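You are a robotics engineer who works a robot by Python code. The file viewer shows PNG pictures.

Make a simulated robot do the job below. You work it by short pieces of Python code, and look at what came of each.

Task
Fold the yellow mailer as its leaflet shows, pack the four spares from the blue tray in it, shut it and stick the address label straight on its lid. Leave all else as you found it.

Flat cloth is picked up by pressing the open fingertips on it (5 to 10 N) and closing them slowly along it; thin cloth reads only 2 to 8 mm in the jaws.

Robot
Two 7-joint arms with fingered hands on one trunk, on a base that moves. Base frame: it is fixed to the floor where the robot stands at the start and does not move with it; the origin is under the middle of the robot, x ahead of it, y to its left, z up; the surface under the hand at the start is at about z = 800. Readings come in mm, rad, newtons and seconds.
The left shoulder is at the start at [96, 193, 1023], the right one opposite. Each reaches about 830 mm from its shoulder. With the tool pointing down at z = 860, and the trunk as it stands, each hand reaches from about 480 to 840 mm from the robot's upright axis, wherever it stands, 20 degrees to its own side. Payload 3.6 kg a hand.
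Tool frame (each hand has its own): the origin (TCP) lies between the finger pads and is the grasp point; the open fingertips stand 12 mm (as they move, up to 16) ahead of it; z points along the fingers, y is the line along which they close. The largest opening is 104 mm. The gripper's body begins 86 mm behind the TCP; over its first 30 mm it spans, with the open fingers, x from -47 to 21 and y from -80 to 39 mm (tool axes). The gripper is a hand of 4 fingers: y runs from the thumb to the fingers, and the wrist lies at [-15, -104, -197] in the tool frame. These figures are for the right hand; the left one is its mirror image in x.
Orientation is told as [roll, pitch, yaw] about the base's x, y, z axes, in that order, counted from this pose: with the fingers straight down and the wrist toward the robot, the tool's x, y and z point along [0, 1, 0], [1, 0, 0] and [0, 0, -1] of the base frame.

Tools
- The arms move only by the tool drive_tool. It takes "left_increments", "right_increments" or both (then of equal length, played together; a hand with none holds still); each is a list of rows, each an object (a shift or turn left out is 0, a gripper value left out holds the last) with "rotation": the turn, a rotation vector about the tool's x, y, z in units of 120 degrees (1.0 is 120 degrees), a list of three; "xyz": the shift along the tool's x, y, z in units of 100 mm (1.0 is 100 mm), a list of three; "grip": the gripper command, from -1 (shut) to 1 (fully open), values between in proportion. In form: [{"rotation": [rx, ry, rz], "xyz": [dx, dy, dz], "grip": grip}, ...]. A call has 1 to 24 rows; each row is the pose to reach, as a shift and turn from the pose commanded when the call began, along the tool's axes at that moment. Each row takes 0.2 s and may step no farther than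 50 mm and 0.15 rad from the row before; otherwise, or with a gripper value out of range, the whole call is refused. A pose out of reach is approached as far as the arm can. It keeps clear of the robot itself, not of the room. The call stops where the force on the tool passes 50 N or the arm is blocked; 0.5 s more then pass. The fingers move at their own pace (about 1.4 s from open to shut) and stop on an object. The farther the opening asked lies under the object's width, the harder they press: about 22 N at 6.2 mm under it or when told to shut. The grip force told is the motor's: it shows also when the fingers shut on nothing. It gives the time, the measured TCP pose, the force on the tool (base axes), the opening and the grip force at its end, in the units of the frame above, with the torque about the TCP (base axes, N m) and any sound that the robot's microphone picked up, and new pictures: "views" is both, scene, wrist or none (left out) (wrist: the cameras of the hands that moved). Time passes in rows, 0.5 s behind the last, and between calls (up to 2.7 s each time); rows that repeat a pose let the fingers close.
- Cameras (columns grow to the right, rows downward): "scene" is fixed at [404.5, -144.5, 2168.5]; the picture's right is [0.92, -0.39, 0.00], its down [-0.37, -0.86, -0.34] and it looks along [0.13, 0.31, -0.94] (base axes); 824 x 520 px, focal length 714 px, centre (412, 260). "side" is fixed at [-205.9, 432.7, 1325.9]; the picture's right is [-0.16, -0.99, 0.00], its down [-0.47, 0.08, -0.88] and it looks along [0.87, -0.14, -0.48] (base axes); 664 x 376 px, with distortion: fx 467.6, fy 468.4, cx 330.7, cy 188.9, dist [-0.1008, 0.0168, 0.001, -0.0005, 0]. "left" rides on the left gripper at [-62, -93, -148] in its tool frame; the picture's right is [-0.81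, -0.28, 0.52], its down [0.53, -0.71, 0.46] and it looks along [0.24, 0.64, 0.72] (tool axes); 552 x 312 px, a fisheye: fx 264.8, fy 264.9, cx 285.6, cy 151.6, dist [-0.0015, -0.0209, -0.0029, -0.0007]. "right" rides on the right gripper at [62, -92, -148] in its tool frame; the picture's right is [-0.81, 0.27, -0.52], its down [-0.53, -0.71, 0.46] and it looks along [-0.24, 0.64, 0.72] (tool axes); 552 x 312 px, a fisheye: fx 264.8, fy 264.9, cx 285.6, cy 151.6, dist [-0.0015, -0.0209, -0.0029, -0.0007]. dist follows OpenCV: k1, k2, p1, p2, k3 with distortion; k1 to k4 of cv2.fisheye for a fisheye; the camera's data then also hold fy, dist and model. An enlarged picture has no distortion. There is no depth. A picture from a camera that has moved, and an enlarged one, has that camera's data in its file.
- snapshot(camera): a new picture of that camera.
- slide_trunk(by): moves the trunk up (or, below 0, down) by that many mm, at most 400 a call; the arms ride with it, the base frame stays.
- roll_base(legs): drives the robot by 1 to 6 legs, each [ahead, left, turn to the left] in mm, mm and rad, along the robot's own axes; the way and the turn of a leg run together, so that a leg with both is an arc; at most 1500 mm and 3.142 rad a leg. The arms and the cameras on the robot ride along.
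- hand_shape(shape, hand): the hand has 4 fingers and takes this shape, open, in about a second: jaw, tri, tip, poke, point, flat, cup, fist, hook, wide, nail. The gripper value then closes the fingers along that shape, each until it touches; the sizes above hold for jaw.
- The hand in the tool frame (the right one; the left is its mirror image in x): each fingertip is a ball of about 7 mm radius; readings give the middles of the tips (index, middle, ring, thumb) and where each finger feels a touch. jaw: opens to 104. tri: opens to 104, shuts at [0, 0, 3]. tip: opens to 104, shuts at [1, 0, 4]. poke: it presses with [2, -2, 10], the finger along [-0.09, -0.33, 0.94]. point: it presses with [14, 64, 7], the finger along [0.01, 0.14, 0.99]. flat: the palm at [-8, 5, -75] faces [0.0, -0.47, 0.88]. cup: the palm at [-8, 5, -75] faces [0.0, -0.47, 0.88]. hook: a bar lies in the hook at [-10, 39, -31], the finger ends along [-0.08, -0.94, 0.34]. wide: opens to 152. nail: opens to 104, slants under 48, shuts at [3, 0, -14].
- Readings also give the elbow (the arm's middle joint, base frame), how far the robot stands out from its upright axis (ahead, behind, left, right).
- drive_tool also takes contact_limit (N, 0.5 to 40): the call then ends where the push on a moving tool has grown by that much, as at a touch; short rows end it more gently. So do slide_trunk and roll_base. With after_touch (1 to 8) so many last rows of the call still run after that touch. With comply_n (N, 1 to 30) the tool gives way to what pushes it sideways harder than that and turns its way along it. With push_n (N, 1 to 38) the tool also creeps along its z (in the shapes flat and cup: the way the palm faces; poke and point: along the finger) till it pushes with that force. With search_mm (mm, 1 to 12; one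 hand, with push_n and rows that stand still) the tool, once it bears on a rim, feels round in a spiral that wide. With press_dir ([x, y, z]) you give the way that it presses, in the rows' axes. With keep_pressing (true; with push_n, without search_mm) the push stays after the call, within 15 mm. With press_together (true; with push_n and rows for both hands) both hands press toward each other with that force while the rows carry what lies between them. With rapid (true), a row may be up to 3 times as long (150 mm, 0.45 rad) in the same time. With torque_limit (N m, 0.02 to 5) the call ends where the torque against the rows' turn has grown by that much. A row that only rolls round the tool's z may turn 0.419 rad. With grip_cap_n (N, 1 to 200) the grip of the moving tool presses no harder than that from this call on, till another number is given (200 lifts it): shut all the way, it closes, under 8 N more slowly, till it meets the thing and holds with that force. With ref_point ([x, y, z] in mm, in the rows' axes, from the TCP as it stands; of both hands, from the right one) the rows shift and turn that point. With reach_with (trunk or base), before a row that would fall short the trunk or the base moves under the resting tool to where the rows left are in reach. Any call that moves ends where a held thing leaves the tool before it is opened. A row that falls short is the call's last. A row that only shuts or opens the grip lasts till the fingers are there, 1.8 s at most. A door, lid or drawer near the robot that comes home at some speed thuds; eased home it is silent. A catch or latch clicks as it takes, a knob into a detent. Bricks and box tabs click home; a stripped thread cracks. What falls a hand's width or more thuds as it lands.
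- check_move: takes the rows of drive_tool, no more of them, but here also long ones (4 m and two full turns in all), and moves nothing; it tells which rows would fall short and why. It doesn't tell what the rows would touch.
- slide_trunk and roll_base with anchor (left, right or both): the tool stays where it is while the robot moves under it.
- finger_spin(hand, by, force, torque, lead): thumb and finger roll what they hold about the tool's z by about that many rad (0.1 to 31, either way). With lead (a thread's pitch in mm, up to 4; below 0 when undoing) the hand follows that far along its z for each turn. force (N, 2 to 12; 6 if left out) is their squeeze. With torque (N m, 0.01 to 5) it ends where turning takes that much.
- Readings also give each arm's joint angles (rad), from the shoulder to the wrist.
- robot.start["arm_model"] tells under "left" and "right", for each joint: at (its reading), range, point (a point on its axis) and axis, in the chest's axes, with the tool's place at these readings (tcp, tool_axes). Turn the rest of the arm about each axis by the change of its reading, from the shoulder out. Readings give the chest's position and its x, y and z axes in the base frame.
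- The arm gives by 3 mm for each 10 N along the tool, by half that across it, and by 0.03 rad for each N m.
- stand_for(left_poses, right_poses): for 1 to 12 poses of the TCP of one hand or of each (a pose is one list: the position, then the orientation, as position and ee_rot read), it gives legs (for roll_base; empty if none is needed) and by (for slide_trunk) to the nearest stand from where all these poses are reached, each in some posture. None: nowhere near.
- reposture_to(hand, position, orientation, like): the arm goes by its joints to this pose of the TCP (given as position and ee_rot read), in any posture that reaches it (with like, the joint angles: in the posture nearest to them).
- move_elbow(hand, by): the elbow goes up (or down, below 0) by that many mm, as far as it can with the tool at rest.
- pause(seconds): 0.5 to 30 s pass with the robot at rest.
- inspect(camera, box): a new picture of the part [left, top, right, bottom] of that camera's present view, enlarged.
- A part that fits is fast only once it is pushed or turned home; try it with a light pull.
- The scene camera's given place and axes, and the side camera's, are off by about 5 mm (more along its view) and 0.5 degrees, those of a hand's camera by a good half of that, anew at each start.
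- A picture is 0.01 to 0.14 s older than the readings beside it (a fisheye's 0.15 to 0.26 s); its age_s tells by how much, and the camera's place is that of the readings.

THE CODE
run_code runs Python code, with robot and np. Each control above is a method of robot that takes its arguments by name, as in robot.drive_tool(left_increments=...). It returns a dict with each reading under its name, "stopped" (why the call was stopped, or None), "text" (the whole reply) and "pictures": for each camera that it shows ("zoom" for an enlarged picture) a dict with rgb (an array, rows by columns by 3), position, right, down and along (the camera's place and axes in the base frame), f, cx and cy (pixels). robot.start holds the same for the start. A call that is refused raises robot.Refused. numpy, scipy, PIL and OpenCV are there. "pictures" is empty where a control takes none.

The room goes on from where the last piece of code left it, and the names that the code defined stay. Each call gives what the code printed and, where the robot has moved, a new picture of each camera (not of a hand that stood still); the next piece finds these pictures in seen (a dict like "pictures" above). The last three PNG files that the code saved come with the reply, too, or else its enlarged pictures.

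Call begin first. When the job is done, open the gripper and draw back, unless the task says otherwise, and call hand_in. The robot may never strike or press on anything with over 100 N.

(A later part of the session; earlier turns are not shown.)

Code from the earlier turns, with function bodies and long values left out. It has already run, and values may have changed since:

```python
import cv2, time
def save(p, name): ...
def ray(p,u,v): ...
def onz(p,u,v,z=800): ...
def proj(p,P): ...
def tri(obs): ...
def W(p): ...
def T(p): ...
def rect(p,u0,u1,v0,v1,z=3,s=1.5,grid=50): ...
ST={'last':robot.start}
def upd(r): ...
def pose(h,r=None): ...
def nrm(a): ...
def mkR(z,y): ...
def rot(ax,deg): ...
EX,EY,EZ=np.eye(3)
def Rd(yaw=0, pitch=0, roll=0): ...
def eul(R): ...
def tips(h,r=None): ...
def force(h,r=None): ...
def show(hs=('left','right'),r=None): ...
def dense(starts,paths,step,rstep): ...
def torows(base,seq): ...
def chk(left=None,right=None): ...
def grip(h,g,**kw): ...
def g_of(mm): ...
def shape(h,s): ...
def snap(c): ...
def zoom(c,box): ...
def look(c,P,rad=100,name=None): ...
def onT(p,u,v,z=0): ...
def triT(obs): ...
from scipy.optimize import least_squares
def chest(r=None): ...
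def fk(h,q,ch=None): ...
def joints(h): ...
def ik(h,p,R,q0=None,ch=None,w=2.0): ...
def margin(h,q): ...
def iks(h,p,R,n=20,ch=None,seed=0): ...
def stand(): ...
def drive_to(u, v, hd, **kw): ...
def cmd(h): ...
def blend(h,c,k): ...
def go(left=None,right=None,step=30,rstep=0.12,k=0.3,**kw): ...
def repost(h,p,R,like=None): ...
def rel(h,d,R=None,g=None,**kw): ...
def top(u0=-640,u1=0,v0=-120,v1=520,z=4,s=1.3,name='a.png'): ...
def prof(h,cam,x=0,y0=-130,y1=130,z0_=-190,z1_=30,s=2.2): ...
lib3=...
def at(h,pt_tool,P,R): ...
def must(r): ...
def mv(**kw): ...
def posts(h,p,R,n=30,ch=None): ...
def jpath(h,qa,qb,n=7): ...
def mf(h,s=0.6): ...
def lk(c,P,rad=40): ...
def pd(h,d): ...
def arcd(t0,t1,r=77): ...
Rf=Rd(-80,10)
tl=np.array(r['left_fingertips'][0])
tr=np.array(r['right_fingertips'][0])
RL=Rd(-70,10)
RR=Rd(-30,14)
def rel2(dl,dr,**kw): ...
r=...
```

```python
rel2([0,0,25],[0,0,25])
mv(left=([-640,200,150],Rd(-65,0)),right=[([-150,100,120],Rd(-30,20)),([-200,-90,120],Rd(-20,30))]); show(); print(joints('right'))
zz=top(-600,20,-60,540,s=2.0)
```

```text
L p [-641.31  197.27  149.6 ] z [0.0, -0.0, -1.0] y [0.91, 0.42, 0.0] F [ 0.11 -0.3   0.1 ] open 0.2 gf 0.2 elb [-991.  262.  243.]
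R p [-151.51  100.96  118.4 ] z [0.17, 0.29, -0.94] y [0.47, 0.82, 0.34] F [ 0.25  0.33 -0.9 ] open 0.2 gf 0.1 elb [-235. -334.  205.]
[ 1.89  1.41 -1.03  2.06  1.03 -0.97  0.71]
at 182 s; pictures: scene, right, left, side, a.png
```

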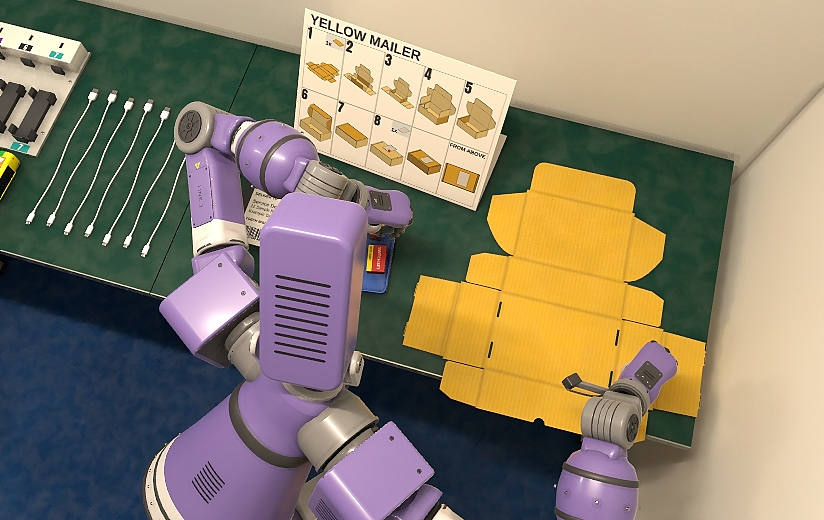

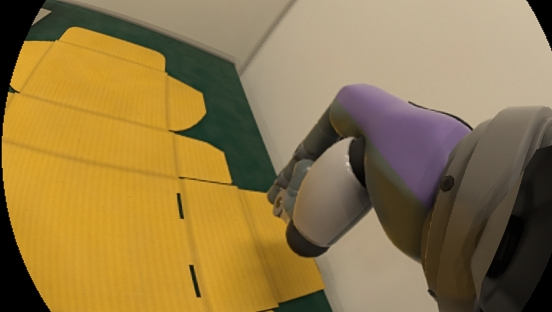

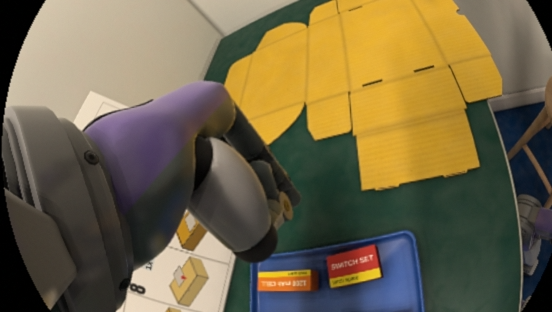

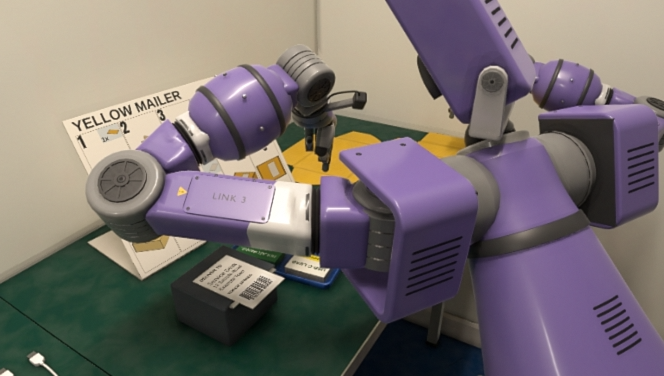

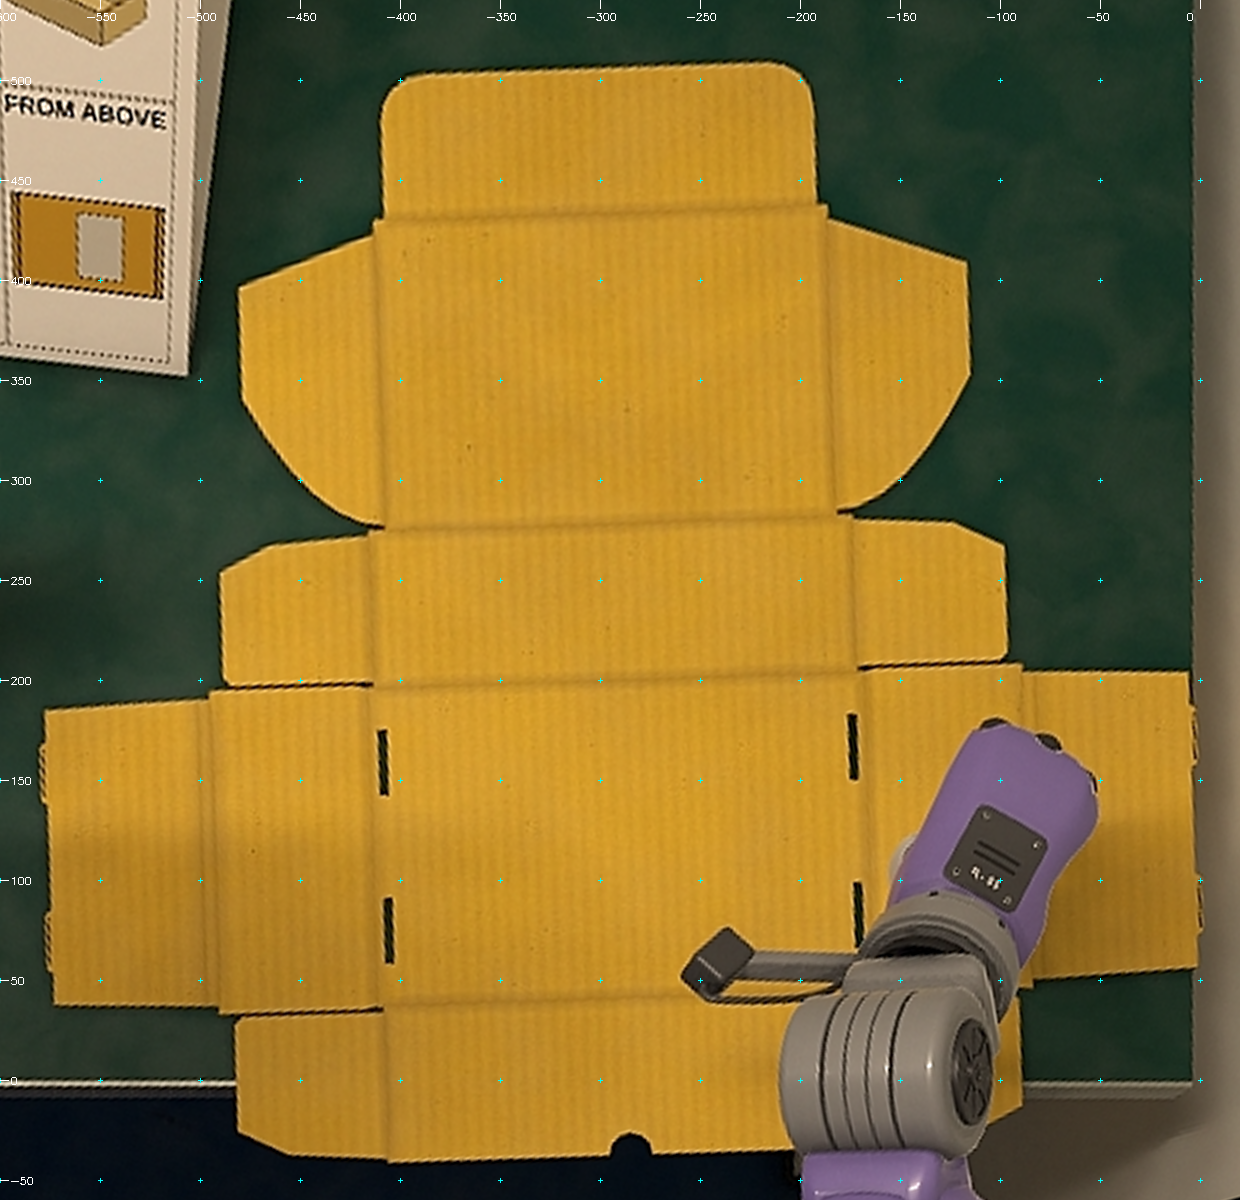

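```python
lib3=lib3.replace("    st={h:cmd(h) for h in paths}\n","    nn=max(len(w) for w in paths.values()); paths={h:w+[w[-1]]*(nn-len(w)) for h,w in paths.items()}\n    st={h:cmd(h) for h in paths}\n").replace("CMD={}\n","CMD=globals().get('CMD',{})\n")
exec(lib3); open('lib3.py','w').write(lib3)
c0=np.array([-289.6,120.9]); A=rot(EZ,1.9)[:2,:2]
pts=dict(fwL=(388,1162),earFL1=(289,1155),earFL2=(238,1131),earFL3=(236,1022),earFL4=(241,1016),earFL0=(383,1010),oFL=(220,1013),iFL0=(219,1006),iFL1=(55,1003),iBL1=(45,711),iBL0=(210,699),oBL=(210,691),earBL0=(371,686),earBL4=(229,685),earBL3=(223,680),earBL2=(220,574),earBL1=(268,546),bwL=(369,531),lidL0=(384,527),dL1=(350,517),dL2=(295,479),dL3=(243,400),dL4=(239,288),dL5=(374,235),lidL1=(374,220),tL0=(384,218),tL1=(380,115),tL2=(412,74),tR2=(775,62),tR0=(817,204),lidR1=(827,205),dR4=(967,263),dR3=(970,373),lidR0=(837,512),bwR=(853,515),earBR2=(1005,546),oBR=(1022,663),iBR1=(1188,673),iFR1=(1197,967),tabL1=(40,745),tabL2=(42,803),crL=(374,800),crR=(863,780),crB=(600,682),crF=(600,999),crLid=(600,523),crT=(600,213),crS1=(213,850),crS2=(201,850),notch=(630,1133))
for k,(x,y) in pts.items(): print(k,((np.array([-600+x/2,540-y/2])-c0)@A).round(1),end='; ')
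```

```text
fwL [-121.7 -158. ]; earFL1 [-171.1 -152.8]; earFL2 [-196.1 -140. ]; earFL3 [-195.3  -85.5]; earFL4 [-192.7  -82.6]; earFL0 [-121.7  -81.9]; oFL [-203.2  -80.7]; iFL0 [-203.6  -77.2]; iFL1 [-285.5  -73. ]; iBL1 [-285.6   73.1]; iBL0 [-203.    76.4]; oBL [-202.8   80.4]; earBL0 [-122.3   80.2]; earBL4 [-193.3   83.1]; earBL3 [-196.2   85.7]; earBL2 [-195.9  138.7]; earBL1 [-171.5  151.9]; bwL [-120.7  157.7]; lidL0 [-113.2  159.4]; dL1 [-130.  165.]; dL2 [-156.9  184.9]; dL3 [-181.5  225.2]; dL4 [-181.7  281.3]; dL5 [-113.3  305.5]; lidL1 [-113.1  313. ]; tL0 [-108.1  313.9]; tL1 [-108.3  365.4]; tL2 [-91.7 385.4]; tR2 [ 89.9 385.3]; tR0 [108.6 313.7]; lidR1 [113.5 313. ]; dR4 [182.5 281.7]; dR3 [182.2 226.7]; lidR0 [113.4 159.4]; bwR [121.4 157.7]; earBR2 [196.8 139.7]; oBR [203.4  80.9]; iBR1 [286.2  73.2]; iFR1 [285.8 -73.9]; tabL1 [-288.7   56.2]; tabL2 [-288.7   27.2]; crL [-122.7   23.2]; crR [122.   25.1]; crB [-7.8 78.4]; crF [-13.1 -80. ]; crLid [ -5.2 157.9]; crT [ -0.  312.8]; crS1 [-204.     0.9]; crS2 [-210.     1.1]; notch [  -0.3 -147.5];
at 182 s; pictures: none, as the robot has not moved
```

```python
lib5=r'''
def mir(P): return [(-x,y) for x,y in P]
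earF=[(121,-82),(193,-82.6),(196,-85.5),(196.3,-139.5),(171.3,-152.5),(121,-156.5)]
earB=[(x,-y) for x,y in earF]
outer=[(123,-80.5),(203.3,-80.7),(203.3,80.7),(123,80.5)]
strip=[(203.3,-77),(210,-76.7),(210,76.7),(203.3,77)]
inner=[(210,-76.7),(286,-73.3),(286,-56.5),(289,-56),(289,-27.5),(286,-27),(286,27),(289,27.5),(289,56),(286,56.5),(286,73.3),(210,76.7)]
dust=[(113.3,159.5),(130,165),(144,173.5),(157,185),(170,203),(182,226),(182,281.5),(113.3,305.5)]
# name: parent, point on hinge, hinge axis (positive folds up), outline
PAN={'base':(None,None,None,[(-123,-79),(123,-79),(123,79),(-123,79)]),
'F':('base',(0,-79),(-1,0),[(-121.5,-79),(121.5,-79),(121.5,-158),(10.5,-158),(7,-150),(0,-147.5),(-7,-150),(-10.5,-158),(-121.5,-158)]),
'B':('base',(0,79),(1,0),[(-121.5,79),(121.5,79),(121.5,158),(-121.5,158)]),
'eFR':('F',(121,0),(0,-1),earF),'eFL':('F',(-121,0),(0,1),mir(earF)),
'eBR':('B',(121,0),(0,-1),earB),'eBL':('B',(-121,0),(0,1),mir(earB)),
'oR':('base',(123,0),(0,-1),outer),'oL':('base',(-123,0),(0,1),mir(outer)),
'sR':('oR',(203.3,0),(0,-1),strip),'sL':('oL',(-203.3,0),(0,1),mir(strip)),
'iR':('sR',(210,0),(0,-1),inner),'iL':('sL',(-210,0),(0,1),mir(inner)),
'lid':('B',(0,158),(1,0),[(-113.3,158),(113.3,158),(113.3,313),(-113.3,313)]),
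'dR':('lid',(113.3,0),(0,-1),dust),'dL':('lid',(-113.3,0),(0,1),mir(dust)),
'T':('lid',(0,313),(1,0),[(-108.3,313),(108.3,313),(108.3,365),(103,379.5),(90,385.3),(-90,385.3),(-103,379.5),(-108.3,365)])}
def xf(name,S):
    par,p,a,_=PAN[name]
    if par is None: return rot(EZ,S['yaw'])@rot(EX,S.get('rx',0))@rot(EY,S.get('ry',0)), np.array([S['u'],S['v'],S.get('z',2.)])
    R,t=xf(par,S); p=np.array([*p,0.]); Q=rot([*a,0],S.get(name,0))
    return R@Q, t+R@(p-Q@p)
def bp(name,x,y,n=0,S=None):
    R,t=xf(name,S or BX); return t+R@np.array([x,y,n],float)
def outl(name,S=None):
    R,t=xf(name,S or BX); return np.array([t+R@np.array([x,y,0.]) for x,y in PAN[name][3]])
def Bp(x,y,z):  # box frame (z over the table) -> table frame
    return np.array([BX['u'],BX['v'],0])+rot(EZ,BX['yaw'])@np.array([x,y,z],float)
def toB(P): return (np.array(P)-[BX['u'],BX['v'],0])@rot(EZ,BX['yaw'])
def Rb(yaw=0,pitch=0,roll=0): return rot(EZ,BX['yaw'])@Rd(yaw,pitch,roll)
def over(p,S=None,names=None,sc=1):
    im=cv2.resize(p['rgb'],None,fx=sc,fy=sc,interpolation=cv2.INTER_CUBIC) if sc!=1 else p['rgb'].copy()
    for n in names or PAN:
        P=outl(n,S); P=np.vstack([np.linspace(P[i],P[(i+1)%len(P)],6)[:-1] for i in range(len(P))])
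        if ((W(P)-p['position'])@p['along']).min()<10: continue
        q=(proj(p,W(P))+0.5)*sc-0.5
        cv2.polylines(im,[np.round(q*8).astype(np.int32)],True,(255,0,80) if n in('F','B','lid','iR','iL') else (0,90,255),1,cv2.LINE_AA,3)
    return im
def fitpts(obs,keys,S=None,apply=True):
    # obs: (picture,panel,x,y,px,py)
    S=dict(S or BX)
    def f(x):
        S.update(zip(keys,x)); return np.concatenate([(proj(p,W(bp(n,a,b,S=S)))[0]-[u,v])*np.linalg.norm(W(bp(n,a,b,S=S))-p['position'])/p['f'] for p,n,a,b,u,v in obs])
    s=least_squares(f,[S.get(k,0) for k in keys]); f(s.x)
    print({k:round(float(S[k]),1) for k in keys},'res mm',s.fun.round(1))
    if apply: BX.update(S)
    return S
'''
exec(lib5); open('lib5.py','w').write(lib5)
BX=dict(u=-289.6,v=120.9,yaw=1.9)
Rh=Rd(-80,10)
mv(left=[([-400,170,120],Rh),(at('left',tl,Bp(-10,25,28),Rh),Rh)])
r=rel('left',[0,0,-25],step=3,contact_limit=3)
r=rel('left',[0,0,0],push_n=18,keep_pressing=True); show('left')
r=shape('right','flat'); ft=np.array(r['right_fingertips'][1]); print(ft)
def fw(t,r_=64,off=9,x=40):  # fingertip centre behind the front wall at fold angle t
    S=dict(BX,F=t); return bp('F',x,-79-r_,-off,S)
R1=Rb(-15,45)
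path=[(at('right',ft,Bp(40,-200,60),Rb(-15,30)),Rb(-15,30)),(at('right',ft,Bp(40,-190,-16),R1),R1),(at('right',ft,fw(0,off=18),R1),R1)]
print(chk(right=path+[(at('right',ft,fw(t),Rb(-15,45-t*0.4)),Rb(-15,45-t*0.4)) for t in (30,60,90,120,140)]))
```

```text
L p [-302.26  147.83   12.2 ] z [0.18, 0.03, -0.98] y [0.97, 0.17, 0.18] F [ 1.01  0.82 10.8 ] open 0.2 gf 0.0 elb [-704.  254.  155.]
  > left_touch: [[-5.1, 3.6, 10.8], -, -, -]
[-10.4  99.7 -12.7]
right hand would fall short: row 5, 6, 7 (row 5: joint 4 at its end (1 is at the shoulder); short by 5.0 mm and 0.017 rad; another posture of the arm reaches the last pose; with reach_with the robot looks for a place from which the rows are in reach)
right fingertips at the last pose, as now bent (base frame): [[779.0, 4.0, 860.0], [796.0, -10.0, 851.0], [801.0, -32.0, 856.0], [731.0, 10.0, 891.0]]
at 189 s; pictures: scene, right, left, side
```

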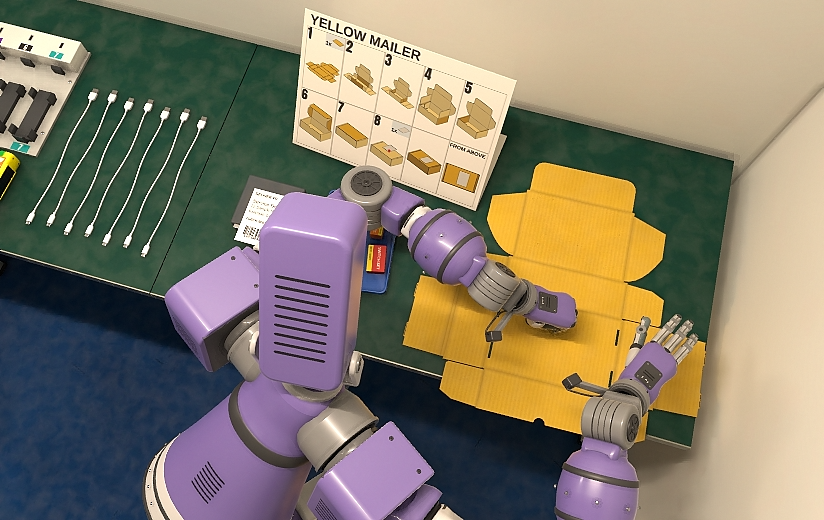

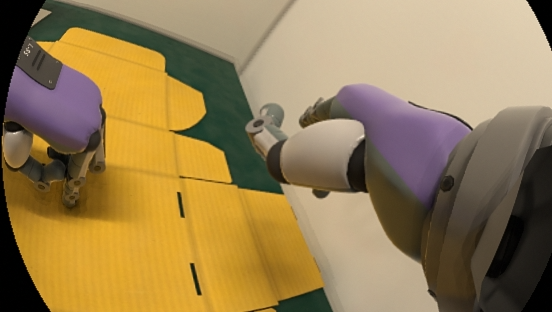

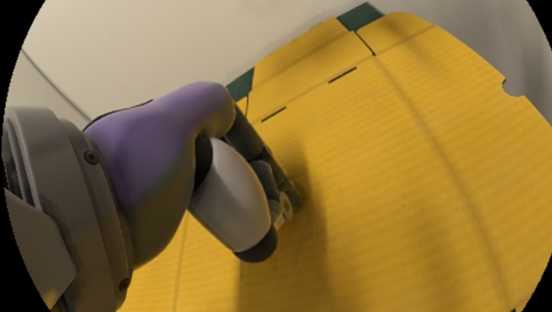

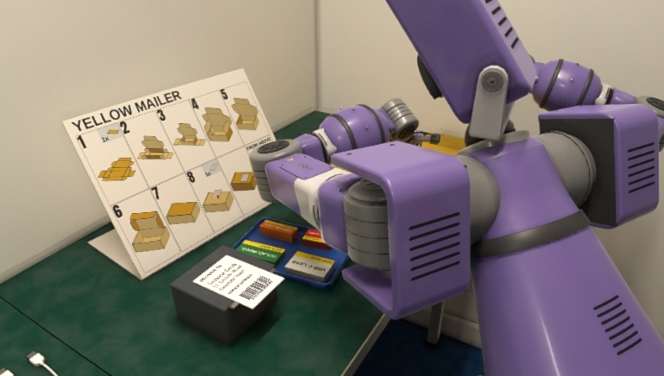

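```python
def fwp(t,yaw=8): 
    R=Rb(yaw,45-t*0.35); return (at('right',ft,fw(t),R),R)
R1=Rb(8,45); R2=Rb(5,30)
path=[(at('right',ft,Bp(60,-100,130),R2),R2),(at('right',ft,Bp(40,-200,60),R2),R2),(at('right',ft,Bp(40,-190,-18),R1),R1),(at('right',ft,fw(0,off=20),R1),R1)]
t=chk(right=path+[fwp(t) for t in (30,60,90,120,140)]); print(t)
if 'every row' in t:
    mv(right=path); show(); print(tips('right'),joints('right'))
```

```text
every row is in reach
right fingertips at the last pose, as now bent (base frame): [[774.0, -5.0, 859.0], [796.0, -9.0, 851.0], [809.0, -28.0, 855.0], [726.0, -21.0, 886.0]]
L p [-302.43  147.57   12.7 ] z [0.18, 0.03, -0.98] y [0.97, 0.17, 0.18] F [-6.53  0.09 19.  ] open 0.2 gf 0.1 elb [-707.  252.  153.]
R p [-248.23  -82.96  -96.2 ] z [-0.12, 0.7, -0.71] y [-0.13, 0.69, 0.71] F [-0.27  0.17  0.2 ] open 0.0 gf 0.0 elb [-477. -347.  -69.]
  > left_touch: [[-4.1, 6.4, 11.3], -, -, -]
[[-269.58  -33.85  -10.84]
 [-248.2   -20.62   -6.26]
 [-224.2   -26.31   -9.66]
 [-289.48  -83.57  -23.31]] [ 0.35  0.29  0.89  1.78  1.84 -1.54 -1.35]
at 195 s; pictures: scene, right, side
```

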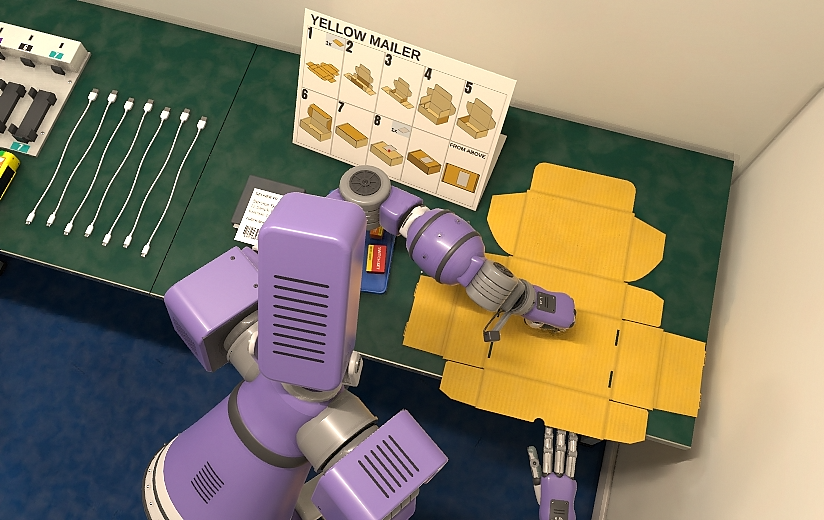

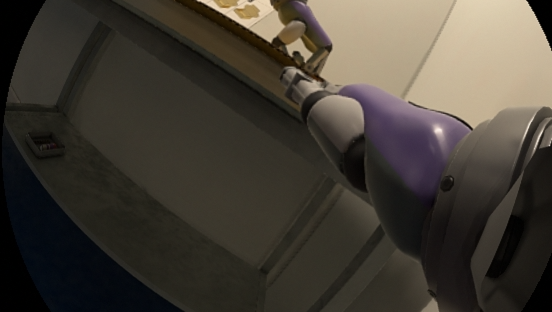

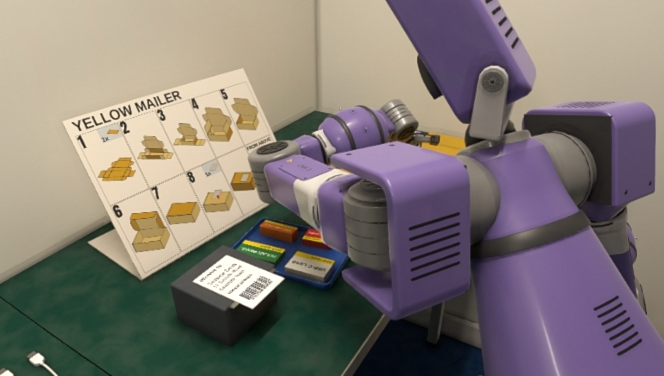

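```python
print(ST['last']['right_fingertips']); ft=np.array(ST['last']['right_fingertips'][1])
t0=0
for t1 in (15,30,60,90):
    mv(right=[fwp(t) for t in np.arange(t0+5,t1+1,5)]); f=mf('right',1.0); t0=t1
    n=-(bp('F',0,-100,-1,dict(BX,F=t1))-bp('F',0,-100,0,dict(BX,F=t1)))
    print(t1,f,'Fn',round(-f@n,2),'tip',toB(tips('right')[1]),'L',force('left'))
save(over(zoom('scene',[400,300,700,480]),dict(BX,F=90)),'a.png')
```

```text
[[12.0, 97.3, -23.3], [-11.4, 107.0, -19.9], [-34.0, 97.6, -24.4], [40.4, 56.5, -46.8]]
15 [-0.6   0.42 -2.6 ] Fn 2.4 tip [  37.91 -143.02    5.02] L [-5.59  0.21 18.7 ]
30 [ 0.43 -1.32 -2.1 ] Fn 2.49 tip [  39.38 -138.42   22.84] L [-5.23 -0.39 19.7 ]
60 [ 0.46 -1.04 -1.9 ] Fn 1.87 tip [  43.78 -119.3    55.  ] L [-5.04  0.01 17.9 ]
90 [ 0.09 -2.64 -1.9 ] Fn 2.64 tip [ 42.25 -89.52  65.21] L [-5.02  0.3  18.6 ]
at 205 s; pictures: scene, right, side, a.png
```

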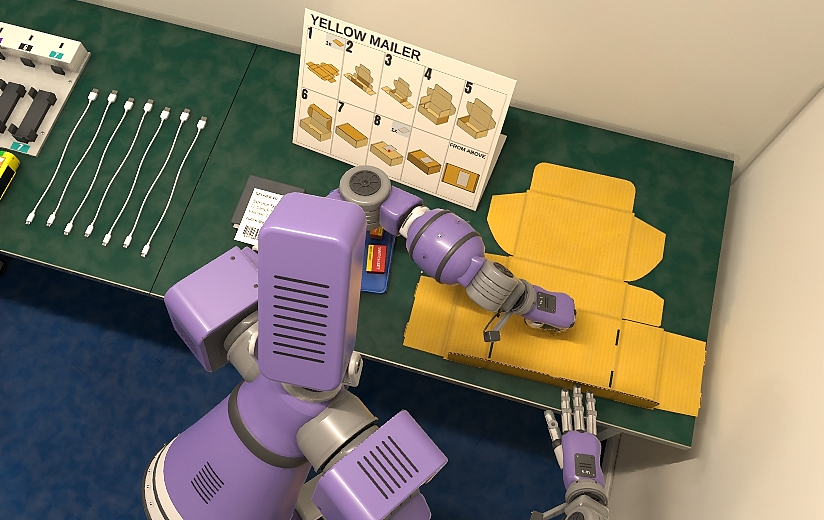

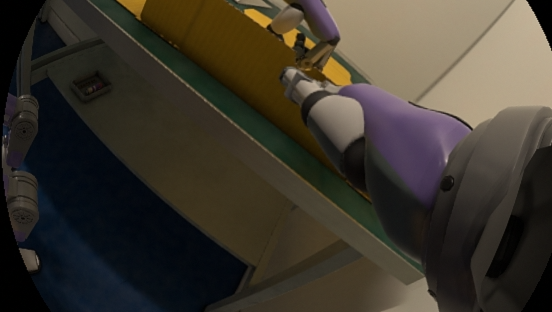

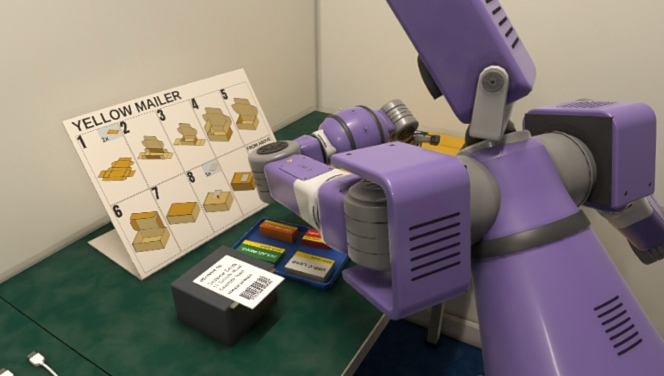

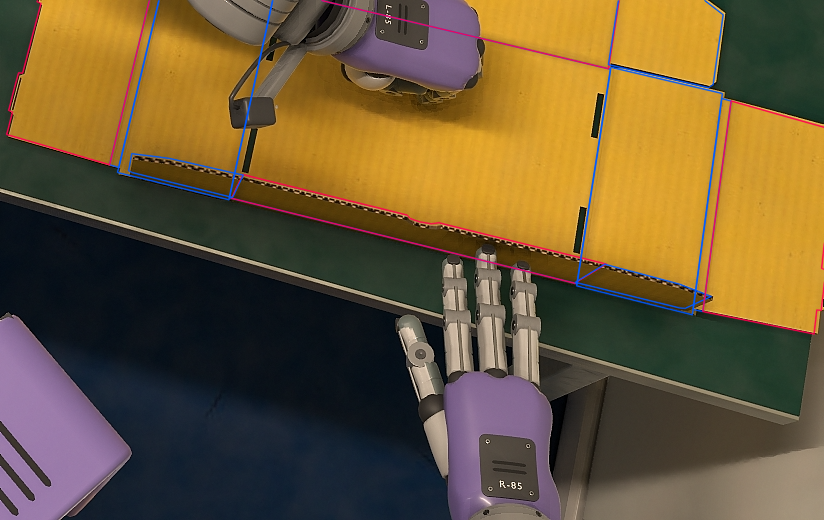

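```python
mv(right=[fwp(t) for t in (80,70,60,50)])
za=zoom('scene',[430,330,580,425])
robot.pause(seconds=15)
zb=zoom('scene',[430,330,580,425])
def marks(p,name,x,y,angs,im=None,key=None):
    im=p['rgb'].copy() if im is None else im
    for t in angs:
        q=proj(p,W(bp(name,x,y,0,dict(BX,**{key or name:t}))))[0]
        cv2.circle(im,(int(round(q[0])),int(round(q[1]))),1,(255,0,0),-1); cv2.putText(im,str(t),(int(q[0])+4,int(q[1])+3),0,0.33,(255,255,255),1)
    return im
save(marks(za,'F',-50,-158,range(50,101,10)),'a.png'); save(marks(zb,'F',-50,-158,range(50,101,10)),'b.png')
```

```text
at 221 s; pictures: scene, right, side, a.png, b.png
```

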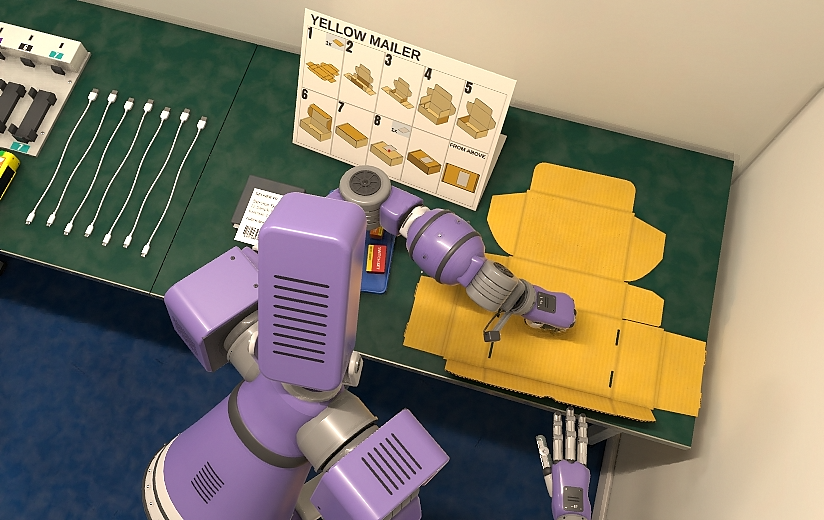

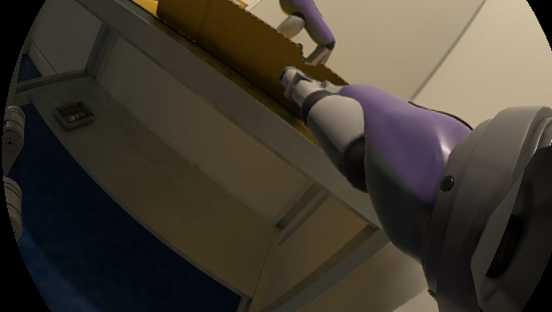

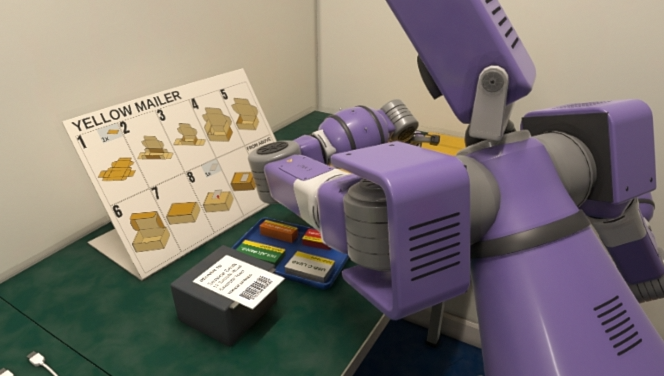

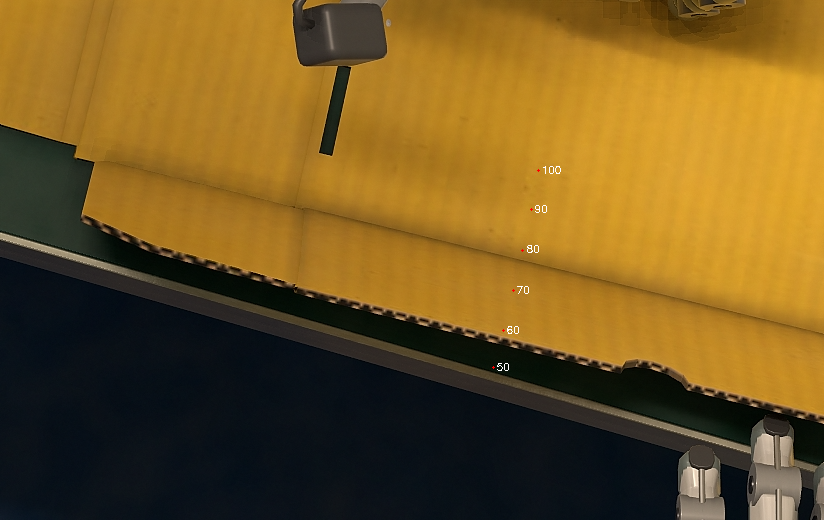

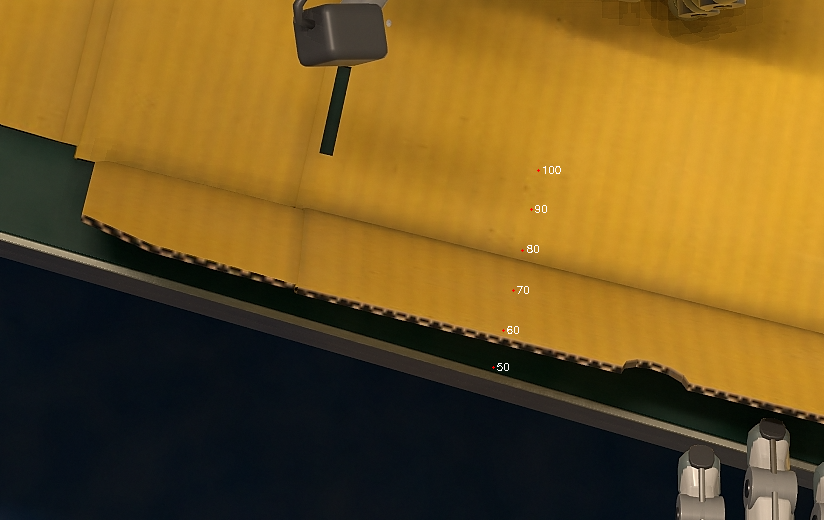

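```python
BX['F']=57.5
lib6=r'''
from matplotlib.path import Path as _P
''' if False else r'''
def caps(pts,r):
    out=[]
    rr=r if isinstance(r,list) else [r]*len(pts)
    for i in range(len(pts)-1):
        a,b=np.array(pts[i],float),np.array(pts[i+1],float); n=max(1,int(np.linalg.norm(b-a)/6))
        for t in np.linspace(0,1,n+1): out.append([*(a+(b-a)*t),rr[i]+(rr[i+1]-rr[i])*t])
    return out
KN=[(9,32,-77),(-11,35,-79),(-29,30,-77)]
CURL=[[(-10,28,-33),(-10,3,-26),(-9,-6,-46)],[(-27,24,-35),(-26,0,-32),(-25,-7,-54)]]
def jawfing(o):
    # o: opening in mm
    t=o/104.; y=o/2+7
    f=lambda x,dy,dz:[(x,27+26*t+dy,-32-3*t+dz),(x,y+6-8*t+dy*.3,-12+dz),(x,y,4+dz)]
    return [f(6,0,0),f(-11,6,0),f(-28,0,-4)],[(8,-28,-95),(5,-22-21*t,-50),(2,-y-6+10*t,-17),(0,-y,2)]
def handm(s,o=104):
    if s=='jaw': F,Th=jawfing(o)
    elif s=='tip': F,Th=jawfing(o); F=[[(1,y,z) for x,y,z in F[0]]]+CURL
    elif s=='point': F=[[(11,54,-40),(13,63,-16),(14,67,-1)]]+CURL; Th=[(10,-26,-95),(16,-5,-62),(19,20,-40),(19,34,-27)]
    elif s=='poke': F=[[(6,22,-32),(4,10,-9),(2,3,4)]]+CURL; Th=[(8,-26,-95),(11,-30,-54),(12,-8,-30),(12,6,-37)]
    elif s=='flat': F=[[(10,63,-46),(11,82,-30),(12,96,-22)],[(-11,70,-45),(-11,91,-28),(-11,105,-18)],[(-31,62,-46),(-33,81,-30),(-34,95,-22)]]; Th=[(12,-24,-95),(26,-8,-63),(36,26,-44),(42,55,-46)]
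    elif s=='nail': F=[[(4,o/2+36,-42),(2,o/2+24,-20),(1,o/2+7,-14)]]+CURL; Th=[(8,-28,-95),(4,-o/2-28,-54),(2,-o/2-29,-20),(1,-o/2-7,-15)]
    G={}
    for n,k,f in zip(('index','middle','ring'),KN,F): G[n]=caps([k]+f,[9,9,8,7])
    G['thumb']=caps(Th[:2],[16,12])+caps(Th[1:],[10,9,7])
    G['palm']=sum([caps([(x,-45,-120),(x,24,-84)],[19,14]) for x in (-28,-11,6)],[])
    G['wrist']=caps([(-15,-66,-143),(-15,-104,-197)],[40,55])
    G['cam']=caps([(15,-85,-165),(62,-92,-150)],[10,20])
    return {k:np.array(v) for k,v in G.items()}
def spheres(h,s,p,R,o=104):
    m=np.array([1 if h=='right' else -1,1,1])
    return {k:(p+(v[:,:3]*m)@R.T,v[:,3]) for k,v in handm(s,o).items()}
def pdist(name,P,S):
    R,t=xf(name,S); L=(P-t)@R; poly=np.array(PAN[name][3],np.float32)
    d=np.array([max(0,-cv2.pointPolygonTest(poly,(float(x),float(y)),True)) for x,y,_ in L])
    return np.hypot(d,L[:,2]),L
def boxd(P,lo,hi): return np.linalg.norm(np.maximum(0,np.maximum(np.array(lo)-P,P-np.array(hi))),axis=1)
def envd(P):
    lf=np.maximum((353-0.116*(P[:,0]+505)+0.575*P[:,2]-P[:,1])*0.867,np.maximum(P[:,0]+487,P[:,2]-266))
    return {'table':boxd(P,[-2000,0,-40],[0,620,0]),'tray':boxd(P,[-810,105,0],[-632,342,32]),'leaflet':lf,'wall':45-P[:,0],'printer':boxd(P,[-970,125,0],[-835,290,80])}
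def clear(h,s,p,R,S=None,o=104,th=8,skip=()):
    S=S or BX; out=[]
    for k,(P,r) in spheres(h,s,p,R,o).items():
        for n in PAN:
            if n in skip: continue
            d,L=pdist(n,P,S); c=d-r-1.5; i=c.argmin()
            if c[i]<th: out.append('%s-%s:%.0f'%(k,n,c[i]))
        for n,d in envd(P).items():
            if (d-r).min()<th+(0 if n=='table' else 12): out.append('%s-%s:%.0f'%(k,n,(d-r).min()))
    return ' '.join(out)
def hh(sl,pl,Rl,sr,pr,Rr,ol=104,orr=104):
    A=spheres('left',sl,pl,Rl,ol); B=spheres('right',sr,pr,Rr,orr); best=(1e9,)
    for a,(P,r) in A.items():
        for b,(Q,q) in B.items():
            d=(np.linalg.norm(P[:,None]-Q[None],axis=2)-r[:,None]-q[None]).min()
            if d<best[0]: best=(round(float(d)),a,b)
    return best
def poke_through(h,s,p,R,S,name,o=104):
    # how far (deg) the flap 'name' would have to be folded up to clear the hand
    sp=spheres(h,s,p,R,o); P=np.vstack([v[0] for v in sp.values()]); r=np.concatenate([v[1] for v in sp.values()])
    for a in range(100,-5,-5):
        d,L=pdist(name,P,dict(S,**{name:S.get(name,0)+a}))
        if (d-r-1.5).min()<-2: return a+5
    return 0
def armsim(h,path,q=None,pr=True):
    q=joints(h) if q is None else q
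    for w in path:
        q,e=ik(h,np.array(w[0],float),w[1],q,w=1.0); pts=fk(h,q)[2]
        P=np.vstack([np.linspace(pts[1],pts[3],6),np.linspace(pts[3],pts[5],6)]); rr=np.array([60,55,50,50,50,58,58,50,60,68,62,55])
        c={n:int((d-rr).min()) for n,d in envd(P).items() if (d-rr).min()<40}
        if pr: print('   e%.0f'%e,q,'m%.2f'%margin(h,q).min(),'elb',pts[3].round(0),c)
    return q
'''
exec(lib6); open('lib6.py','w').write(lib6)
TIP={'flat':np.array([-11,105,-18.]),'point':np.array([14,67,-1.]),'poke':np.array([2,3,4.])}
def tp(h,s): return TIP[s]*[1 if h=='right' else -1,1,1]
def bw(t,x=-108,r_=62,off=9): return bp('B',x,79+r_,-off,dict(BX,B=t))
for s,yaw,pit in [('flat',-100,15),('flat',-115,15),('point',-105,25),('point',-115,30)]:
    print(s,yaw,pit); R=Rb(yaw,pit); path=[]
    for t in (15,35,60,90,122):
        S=dict(BX,B=t); p=at('left',tp('left',s),bw(t),R); path.append((p,R))
        print('  ',t,'ear',poke_through('left',s,p,R,S,'eBL'),'dust',poke_through('left',s,p,R,S,'dL'),clear('left',s,p,R,S,skip=('eBL','dL'),th=3))
    armsim('left',path[::2])
```

```text
flat -100 15
   15 ear 105 dust 10 index-B:-6 middle-B:-5 middle-table:2
   35 ear 105 dust 0 index-B:-4 middle-B:-3
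   60 ear 105 dust 0 index-B:1 middle-B:-1
   90 ear 105 dust 0 middle-B:1
   122 ear 105 dust 0 index-B:-1 middle-B:1
   e0 [ 1.76  0.9  -1.28  1.94  1.44 -0.71 -0.2 ] m0.57 elb [-936.  272.  127.] {'tray': 27, 'printer': -10}
   e0 [ 1.83  0.91 -1.25  2.05  1.4  -0.78 -0.05] m0.46 elb [-935.  277.  142.] {'printer': 4}
   e0 [ 1.8   0.86 -1.24  2.25  1.17 -0.86  0.26] m0.26 elb [-923.  277.  133.] {'printer': -4}
flat -115 15
   15 ear 105 dust 20 index-B:-3 middle-B:-4 middle-table:2
   35 ear 105 dust 5 index-B:-3 middle-B:-1
   60 ear 100 dust 0 index-B:-0 middle-B:0
   90 ear 100 dust 0 index-B:1 middle-B:1
   122 ear 105 dust 0 index-B:-2 middle-B:0
   e0 [ 1.56  0.71 -0.9   1.66  1.68 -1.09 -0.75] m0.85 elb [-896.  261.   77.] {'table': 18, 'tray': 5, 'leaflet': 15, 'printer': -58}
   e0 [ 1.62  0.73 -0.89  1.79  1.67 -1.11 -0.6 ] m0.73 elb [-898.  267.   91.] {'table': 33, 'tray': 30, 'printer': -46}
   e0 [ 1.6   0.74 -0.92  2.01  1.53 -1.07 -0.36] m0.50 elb [-901.  265.   86.] {'table': 28, 'tray': 31, 'printer': -51}
point -105 25
   15 ear 105 dust 45 index-B:-8 index-lid:2 index-table:2 middle-table:-3 ring-table:1
   35 ear 105 dust 50 index-B:-8 index-lid:-1
   60 ear 105 dust 20 index-B:-4 index-lid:-1
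   90 ear 0 dust 0 index-B:1
   122 ear 0 dust 0 index-B:1
   e0 [ 1.51  0.71 -0.89  1.72  1.62 -0.83 -0.61] m0.79 elb [-900.  254.   65.] {'table': 7, 'tray': -6, 'leaflet': 25, 'printer': -58}
   e0 [ 1.57  0.73 -0.89  1.85  1.55 -0.86 -0.42] m0.67 elb [-901.  262.   80.] {'table': 22, 'tray': 18, 'printer': -57}
   e0 [ 1.54  0.72 -0.91  2.06  1.32 -0.86 -0.14] m0.45 elb [-899.  258.   71.] {'table': 13, 'tray': 16, 'printer': -58}
point -115 30
   15 ear 105 dust 50 index-B:-9 index-lid:0 index-table:2 middle-table:-8 ring-table:-5 palm-leaflet:7 wrist-leaflet:-22 cam-tray:11
   35 ear 105 dust 40 index-B:-8 index-lid:-1 wrist-leaflet:-6
   60 ear 0 dust 0 index-B:-1 index-lid:1
   90 ear 0 dust 0 index-B:1
   122 ear 0 dust 0 index-B:1
   e0 [ 1.4   0.52 -0.63  1.49  1.73 -1.11 -0.97] m0.90 elb [-858.  234.   28.] {'table': -30, 'tray': -41, 'leaflet': -22, 'printer': -58}
   e0 [ 1.43  0.55 -0.63  1.64  1.69 -1.1  -0.8 ] m0.87 elb [-862.  241.   38.] {'table': -20, 'tray': -24, 'leaflet': 18, 'printer': -58}
   e0 [ 1.37  0.56 -0.67  1.89  1.55 -1.03 -0.57] m0.63 elb [-872.  232.   26.] {'table': -31, 'tray': -29, 'printer': -58}
at 221 s; pictures: none, as the robot has not moved
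```

```python
Rg=Rb(0,32.5); pg=bp('F',22,-79-50,-1.5)
print(chk(right=[(cmd('right')[0]+[0,-10,60],cmd('right')[1]),(pg-Rg[:,2]*75,Rg),(pg,Rg)]))
mv(right=[(cmd('right')[0]+[0,-15,70],cmd('right')[1])])
shape('right','jaw'); grip('right',g_of(50))
mv(right=(pg-Rg[:,2]*70,Rg)); show('right'); print(joints('right'))
rel('left',[0,0,60]); shape('left','flat')
RLf=Rb(-100,17)
mv(left=(at('left',tp('left','flat'),Bp(-225,135,70),RLf),RLf)); show('left'); print(joints('left'),ST['last']['left_fingertips'])
```

```text
every row is in reach
right fingertips at the last pose, as now bent (base frame): [[771.0, 5.0, 916.0], [795.0, 0.0, 917.0], [807.0, -21.0, 917.0], [721.0, -14.0, 914.0]]
R p [-261.3   -22.64  102.2 ] z [-0.02, 0.53, -0.85] y [-0.02, 0.85, 0.53] F [-0.14  0.01 -0.8 ] open 49.9 gf 0.1 elb [-355. -375.    0.]
  > left_touch: [[-3.8, 7.0, 10.7], -, -, -]
[ 0.43  0.74  0.87  2.32  1.65 -1.31 -0.35]
L p [-616.48  248.62   15.2 ] z [0.28, -0.03, -0.96] y [0.95, -0.13, 0.28] F [-1.03 -0.32  0.3 ] open 0.2 gf 0.0 elb [-1049.   223.   183.]
[ 1.8   1.34 -1.26  2.24  1.76 -0.66 -0.41] [[-10.9, 93.2, -20.3], [11.2, 102.6, -15.0], [33.0, 96.3, -23.3], [-40.8, 56.3, -46.3]]
at 231 s; pictures: scene, right, left, side
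```

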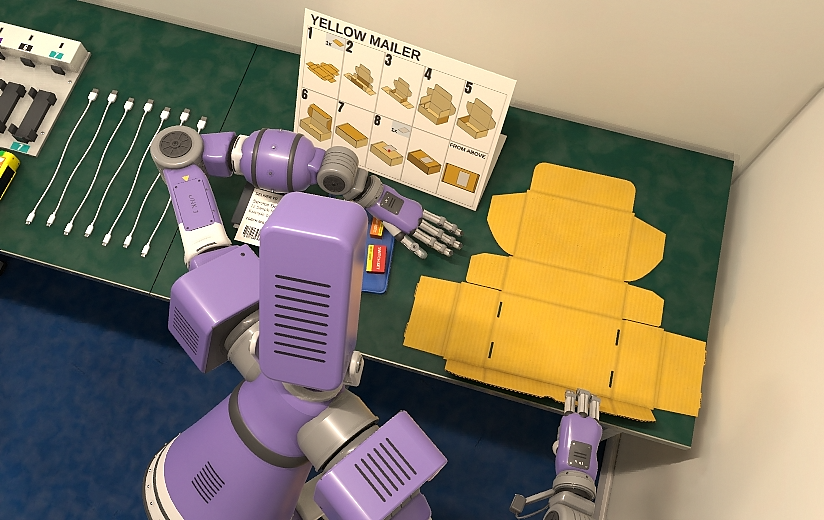

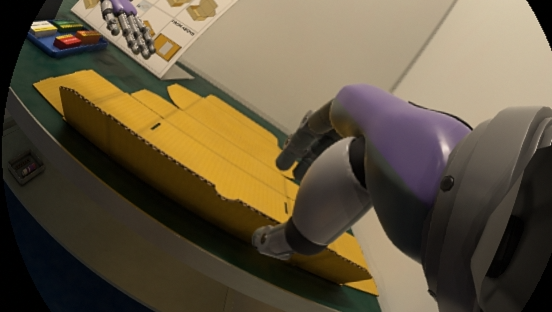

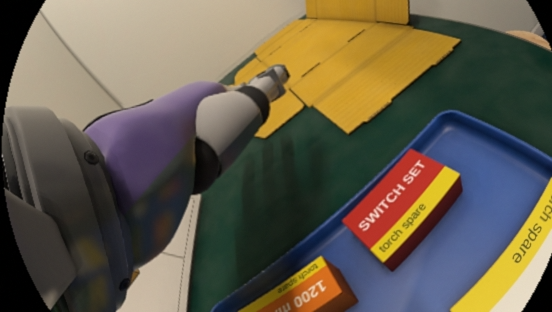

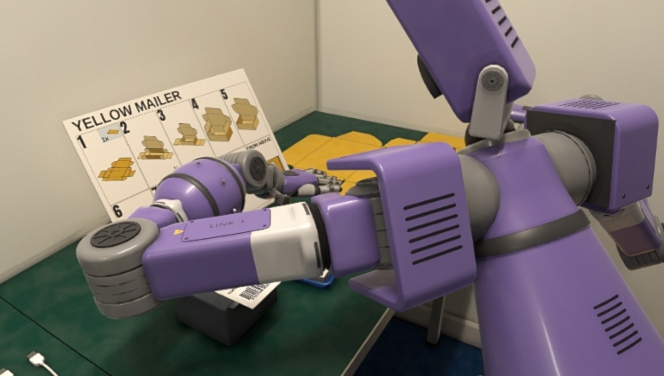

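```python
def armchk(h):
    q=joints(h); pts=fk(h,q)[2]
    P=np.vstack([np.linspace(pts[1],pts[3],6),np.linspace(pts[3],pts[5],6)]); rr=np.array([60,55,50,50,50,62,62,50,60,68,62,55])
    print('  arm',h,q,'elb',pts[3].round(0),{n:int((d-rr).min()) for n,d in envd(P).items() if (d-rr).min()<70})
def elbow(h,by): r=upd(robot.move_elbow(hand=h,by=by)); armchk(h); return r
elbow('left',100)
mv(right=(pg,Rg),step=15); r=grip('right',-1); show('right')
def tilt(a,p,R):
    c=Bp(0,385,0); Q=rot(rot(EZ,BX['yaw'])@EX,-a); return (c+Q@(p-c),Q@R)
p,R=cmd('right')
mv(right=[tilt(a,p,R) for a in np.arange(1,8.1,1)]); show('right')
```

```text
arm left [ 2.91  1.23 -2.5   2.24  2.1  -0.36 -0.64] elb [-1035.   230.   272.] {'printer': 53}
R p [-263.19   15.43   42.4 ] z [-0.02, 0.54, -0.84] y [-0.03, 0.84, 0.54] F [-0.55  0.2   0.2 ] open 0.0 gf 21.8 elb [-375. -362.  -20.]
  > right_touch: [[7.0, -0.2, 3.3], [-10.6, 0.4, 5.3], [-28.5, -1.4, 1.1], [-0.3, -4.5, 1.9]]
R p [-263.16   24.74  110.8 ] z [-0.01, 0.42, -0.91] y [-0.03, 0.91, 0.42] F [ 0.69 -0.21 -1.1 ] open 0.0 gf 22.1 elb [-299. -353.   44.]
  > right_touch: [[6.6, -0.3, 2.9], [-11.3, -1.1, 3.4], [-28.1, -1.6, -0.5], [0.1, -2.9, 2.9]]
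at 240 s; pictures: scene, right, side
```

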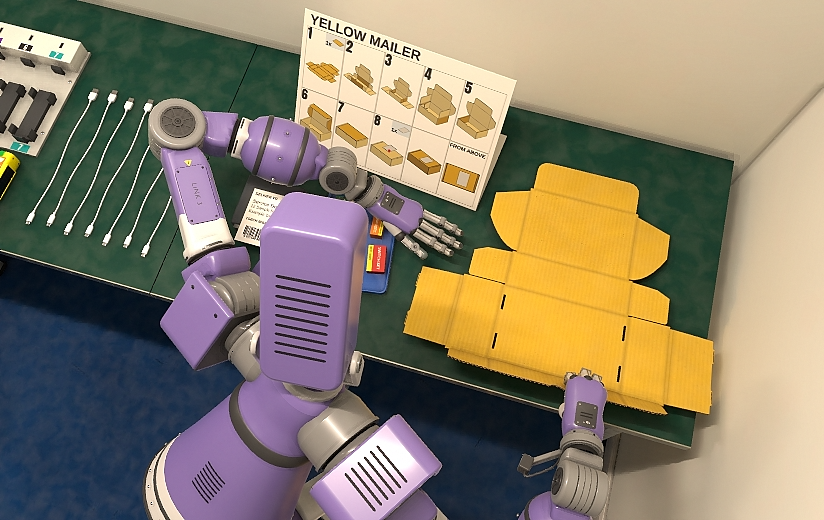

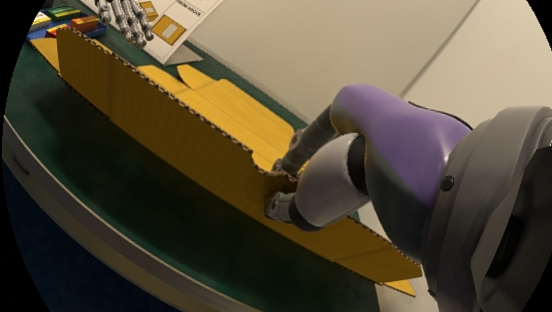

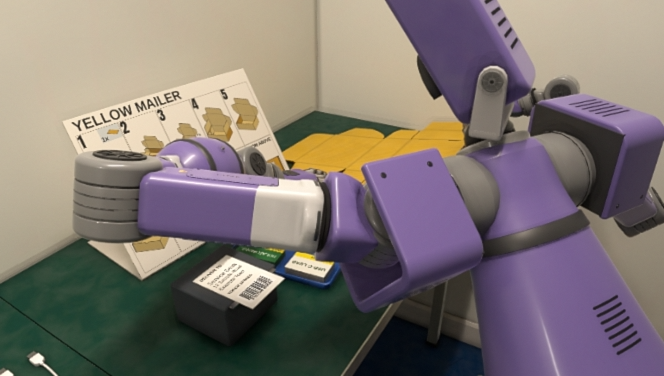

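```python
mv(right=[tilt(a,p,R) for a in np.arange(9,18.1,1)]); show('right')
c=Bp(0,385,2); o=c+rot(EX,-18)@(Bp(0,0,2)-c)
S=dict(BX,u=o[0],v=o[1],z=o[2],rx=-18)
za=zoom('scene',[400,190,600,340]); zl=zoom('left',[220,0,420,170])
save(over(za,S),'a.png'); save(over(zl,S),'b.png')
```

```text
R p [-264.94   51.29  193.7 ] z [-0.01, 0.25, -0.97] y [-0.03, 0.97, 0.25] F [-0.25  0.31  0.3 ] open 0.0 gf 21.8 elb [-234. -329.  181.]
  > right_touch: [[9.0, -1.4, 3.6], [-12.5, -2.0, 2.5], [-27.1, -1.7, -0.5], [-1.0, -4.6, 3.7]]
at 242 s; pictures: scene, right, side, a.png, b.png
```

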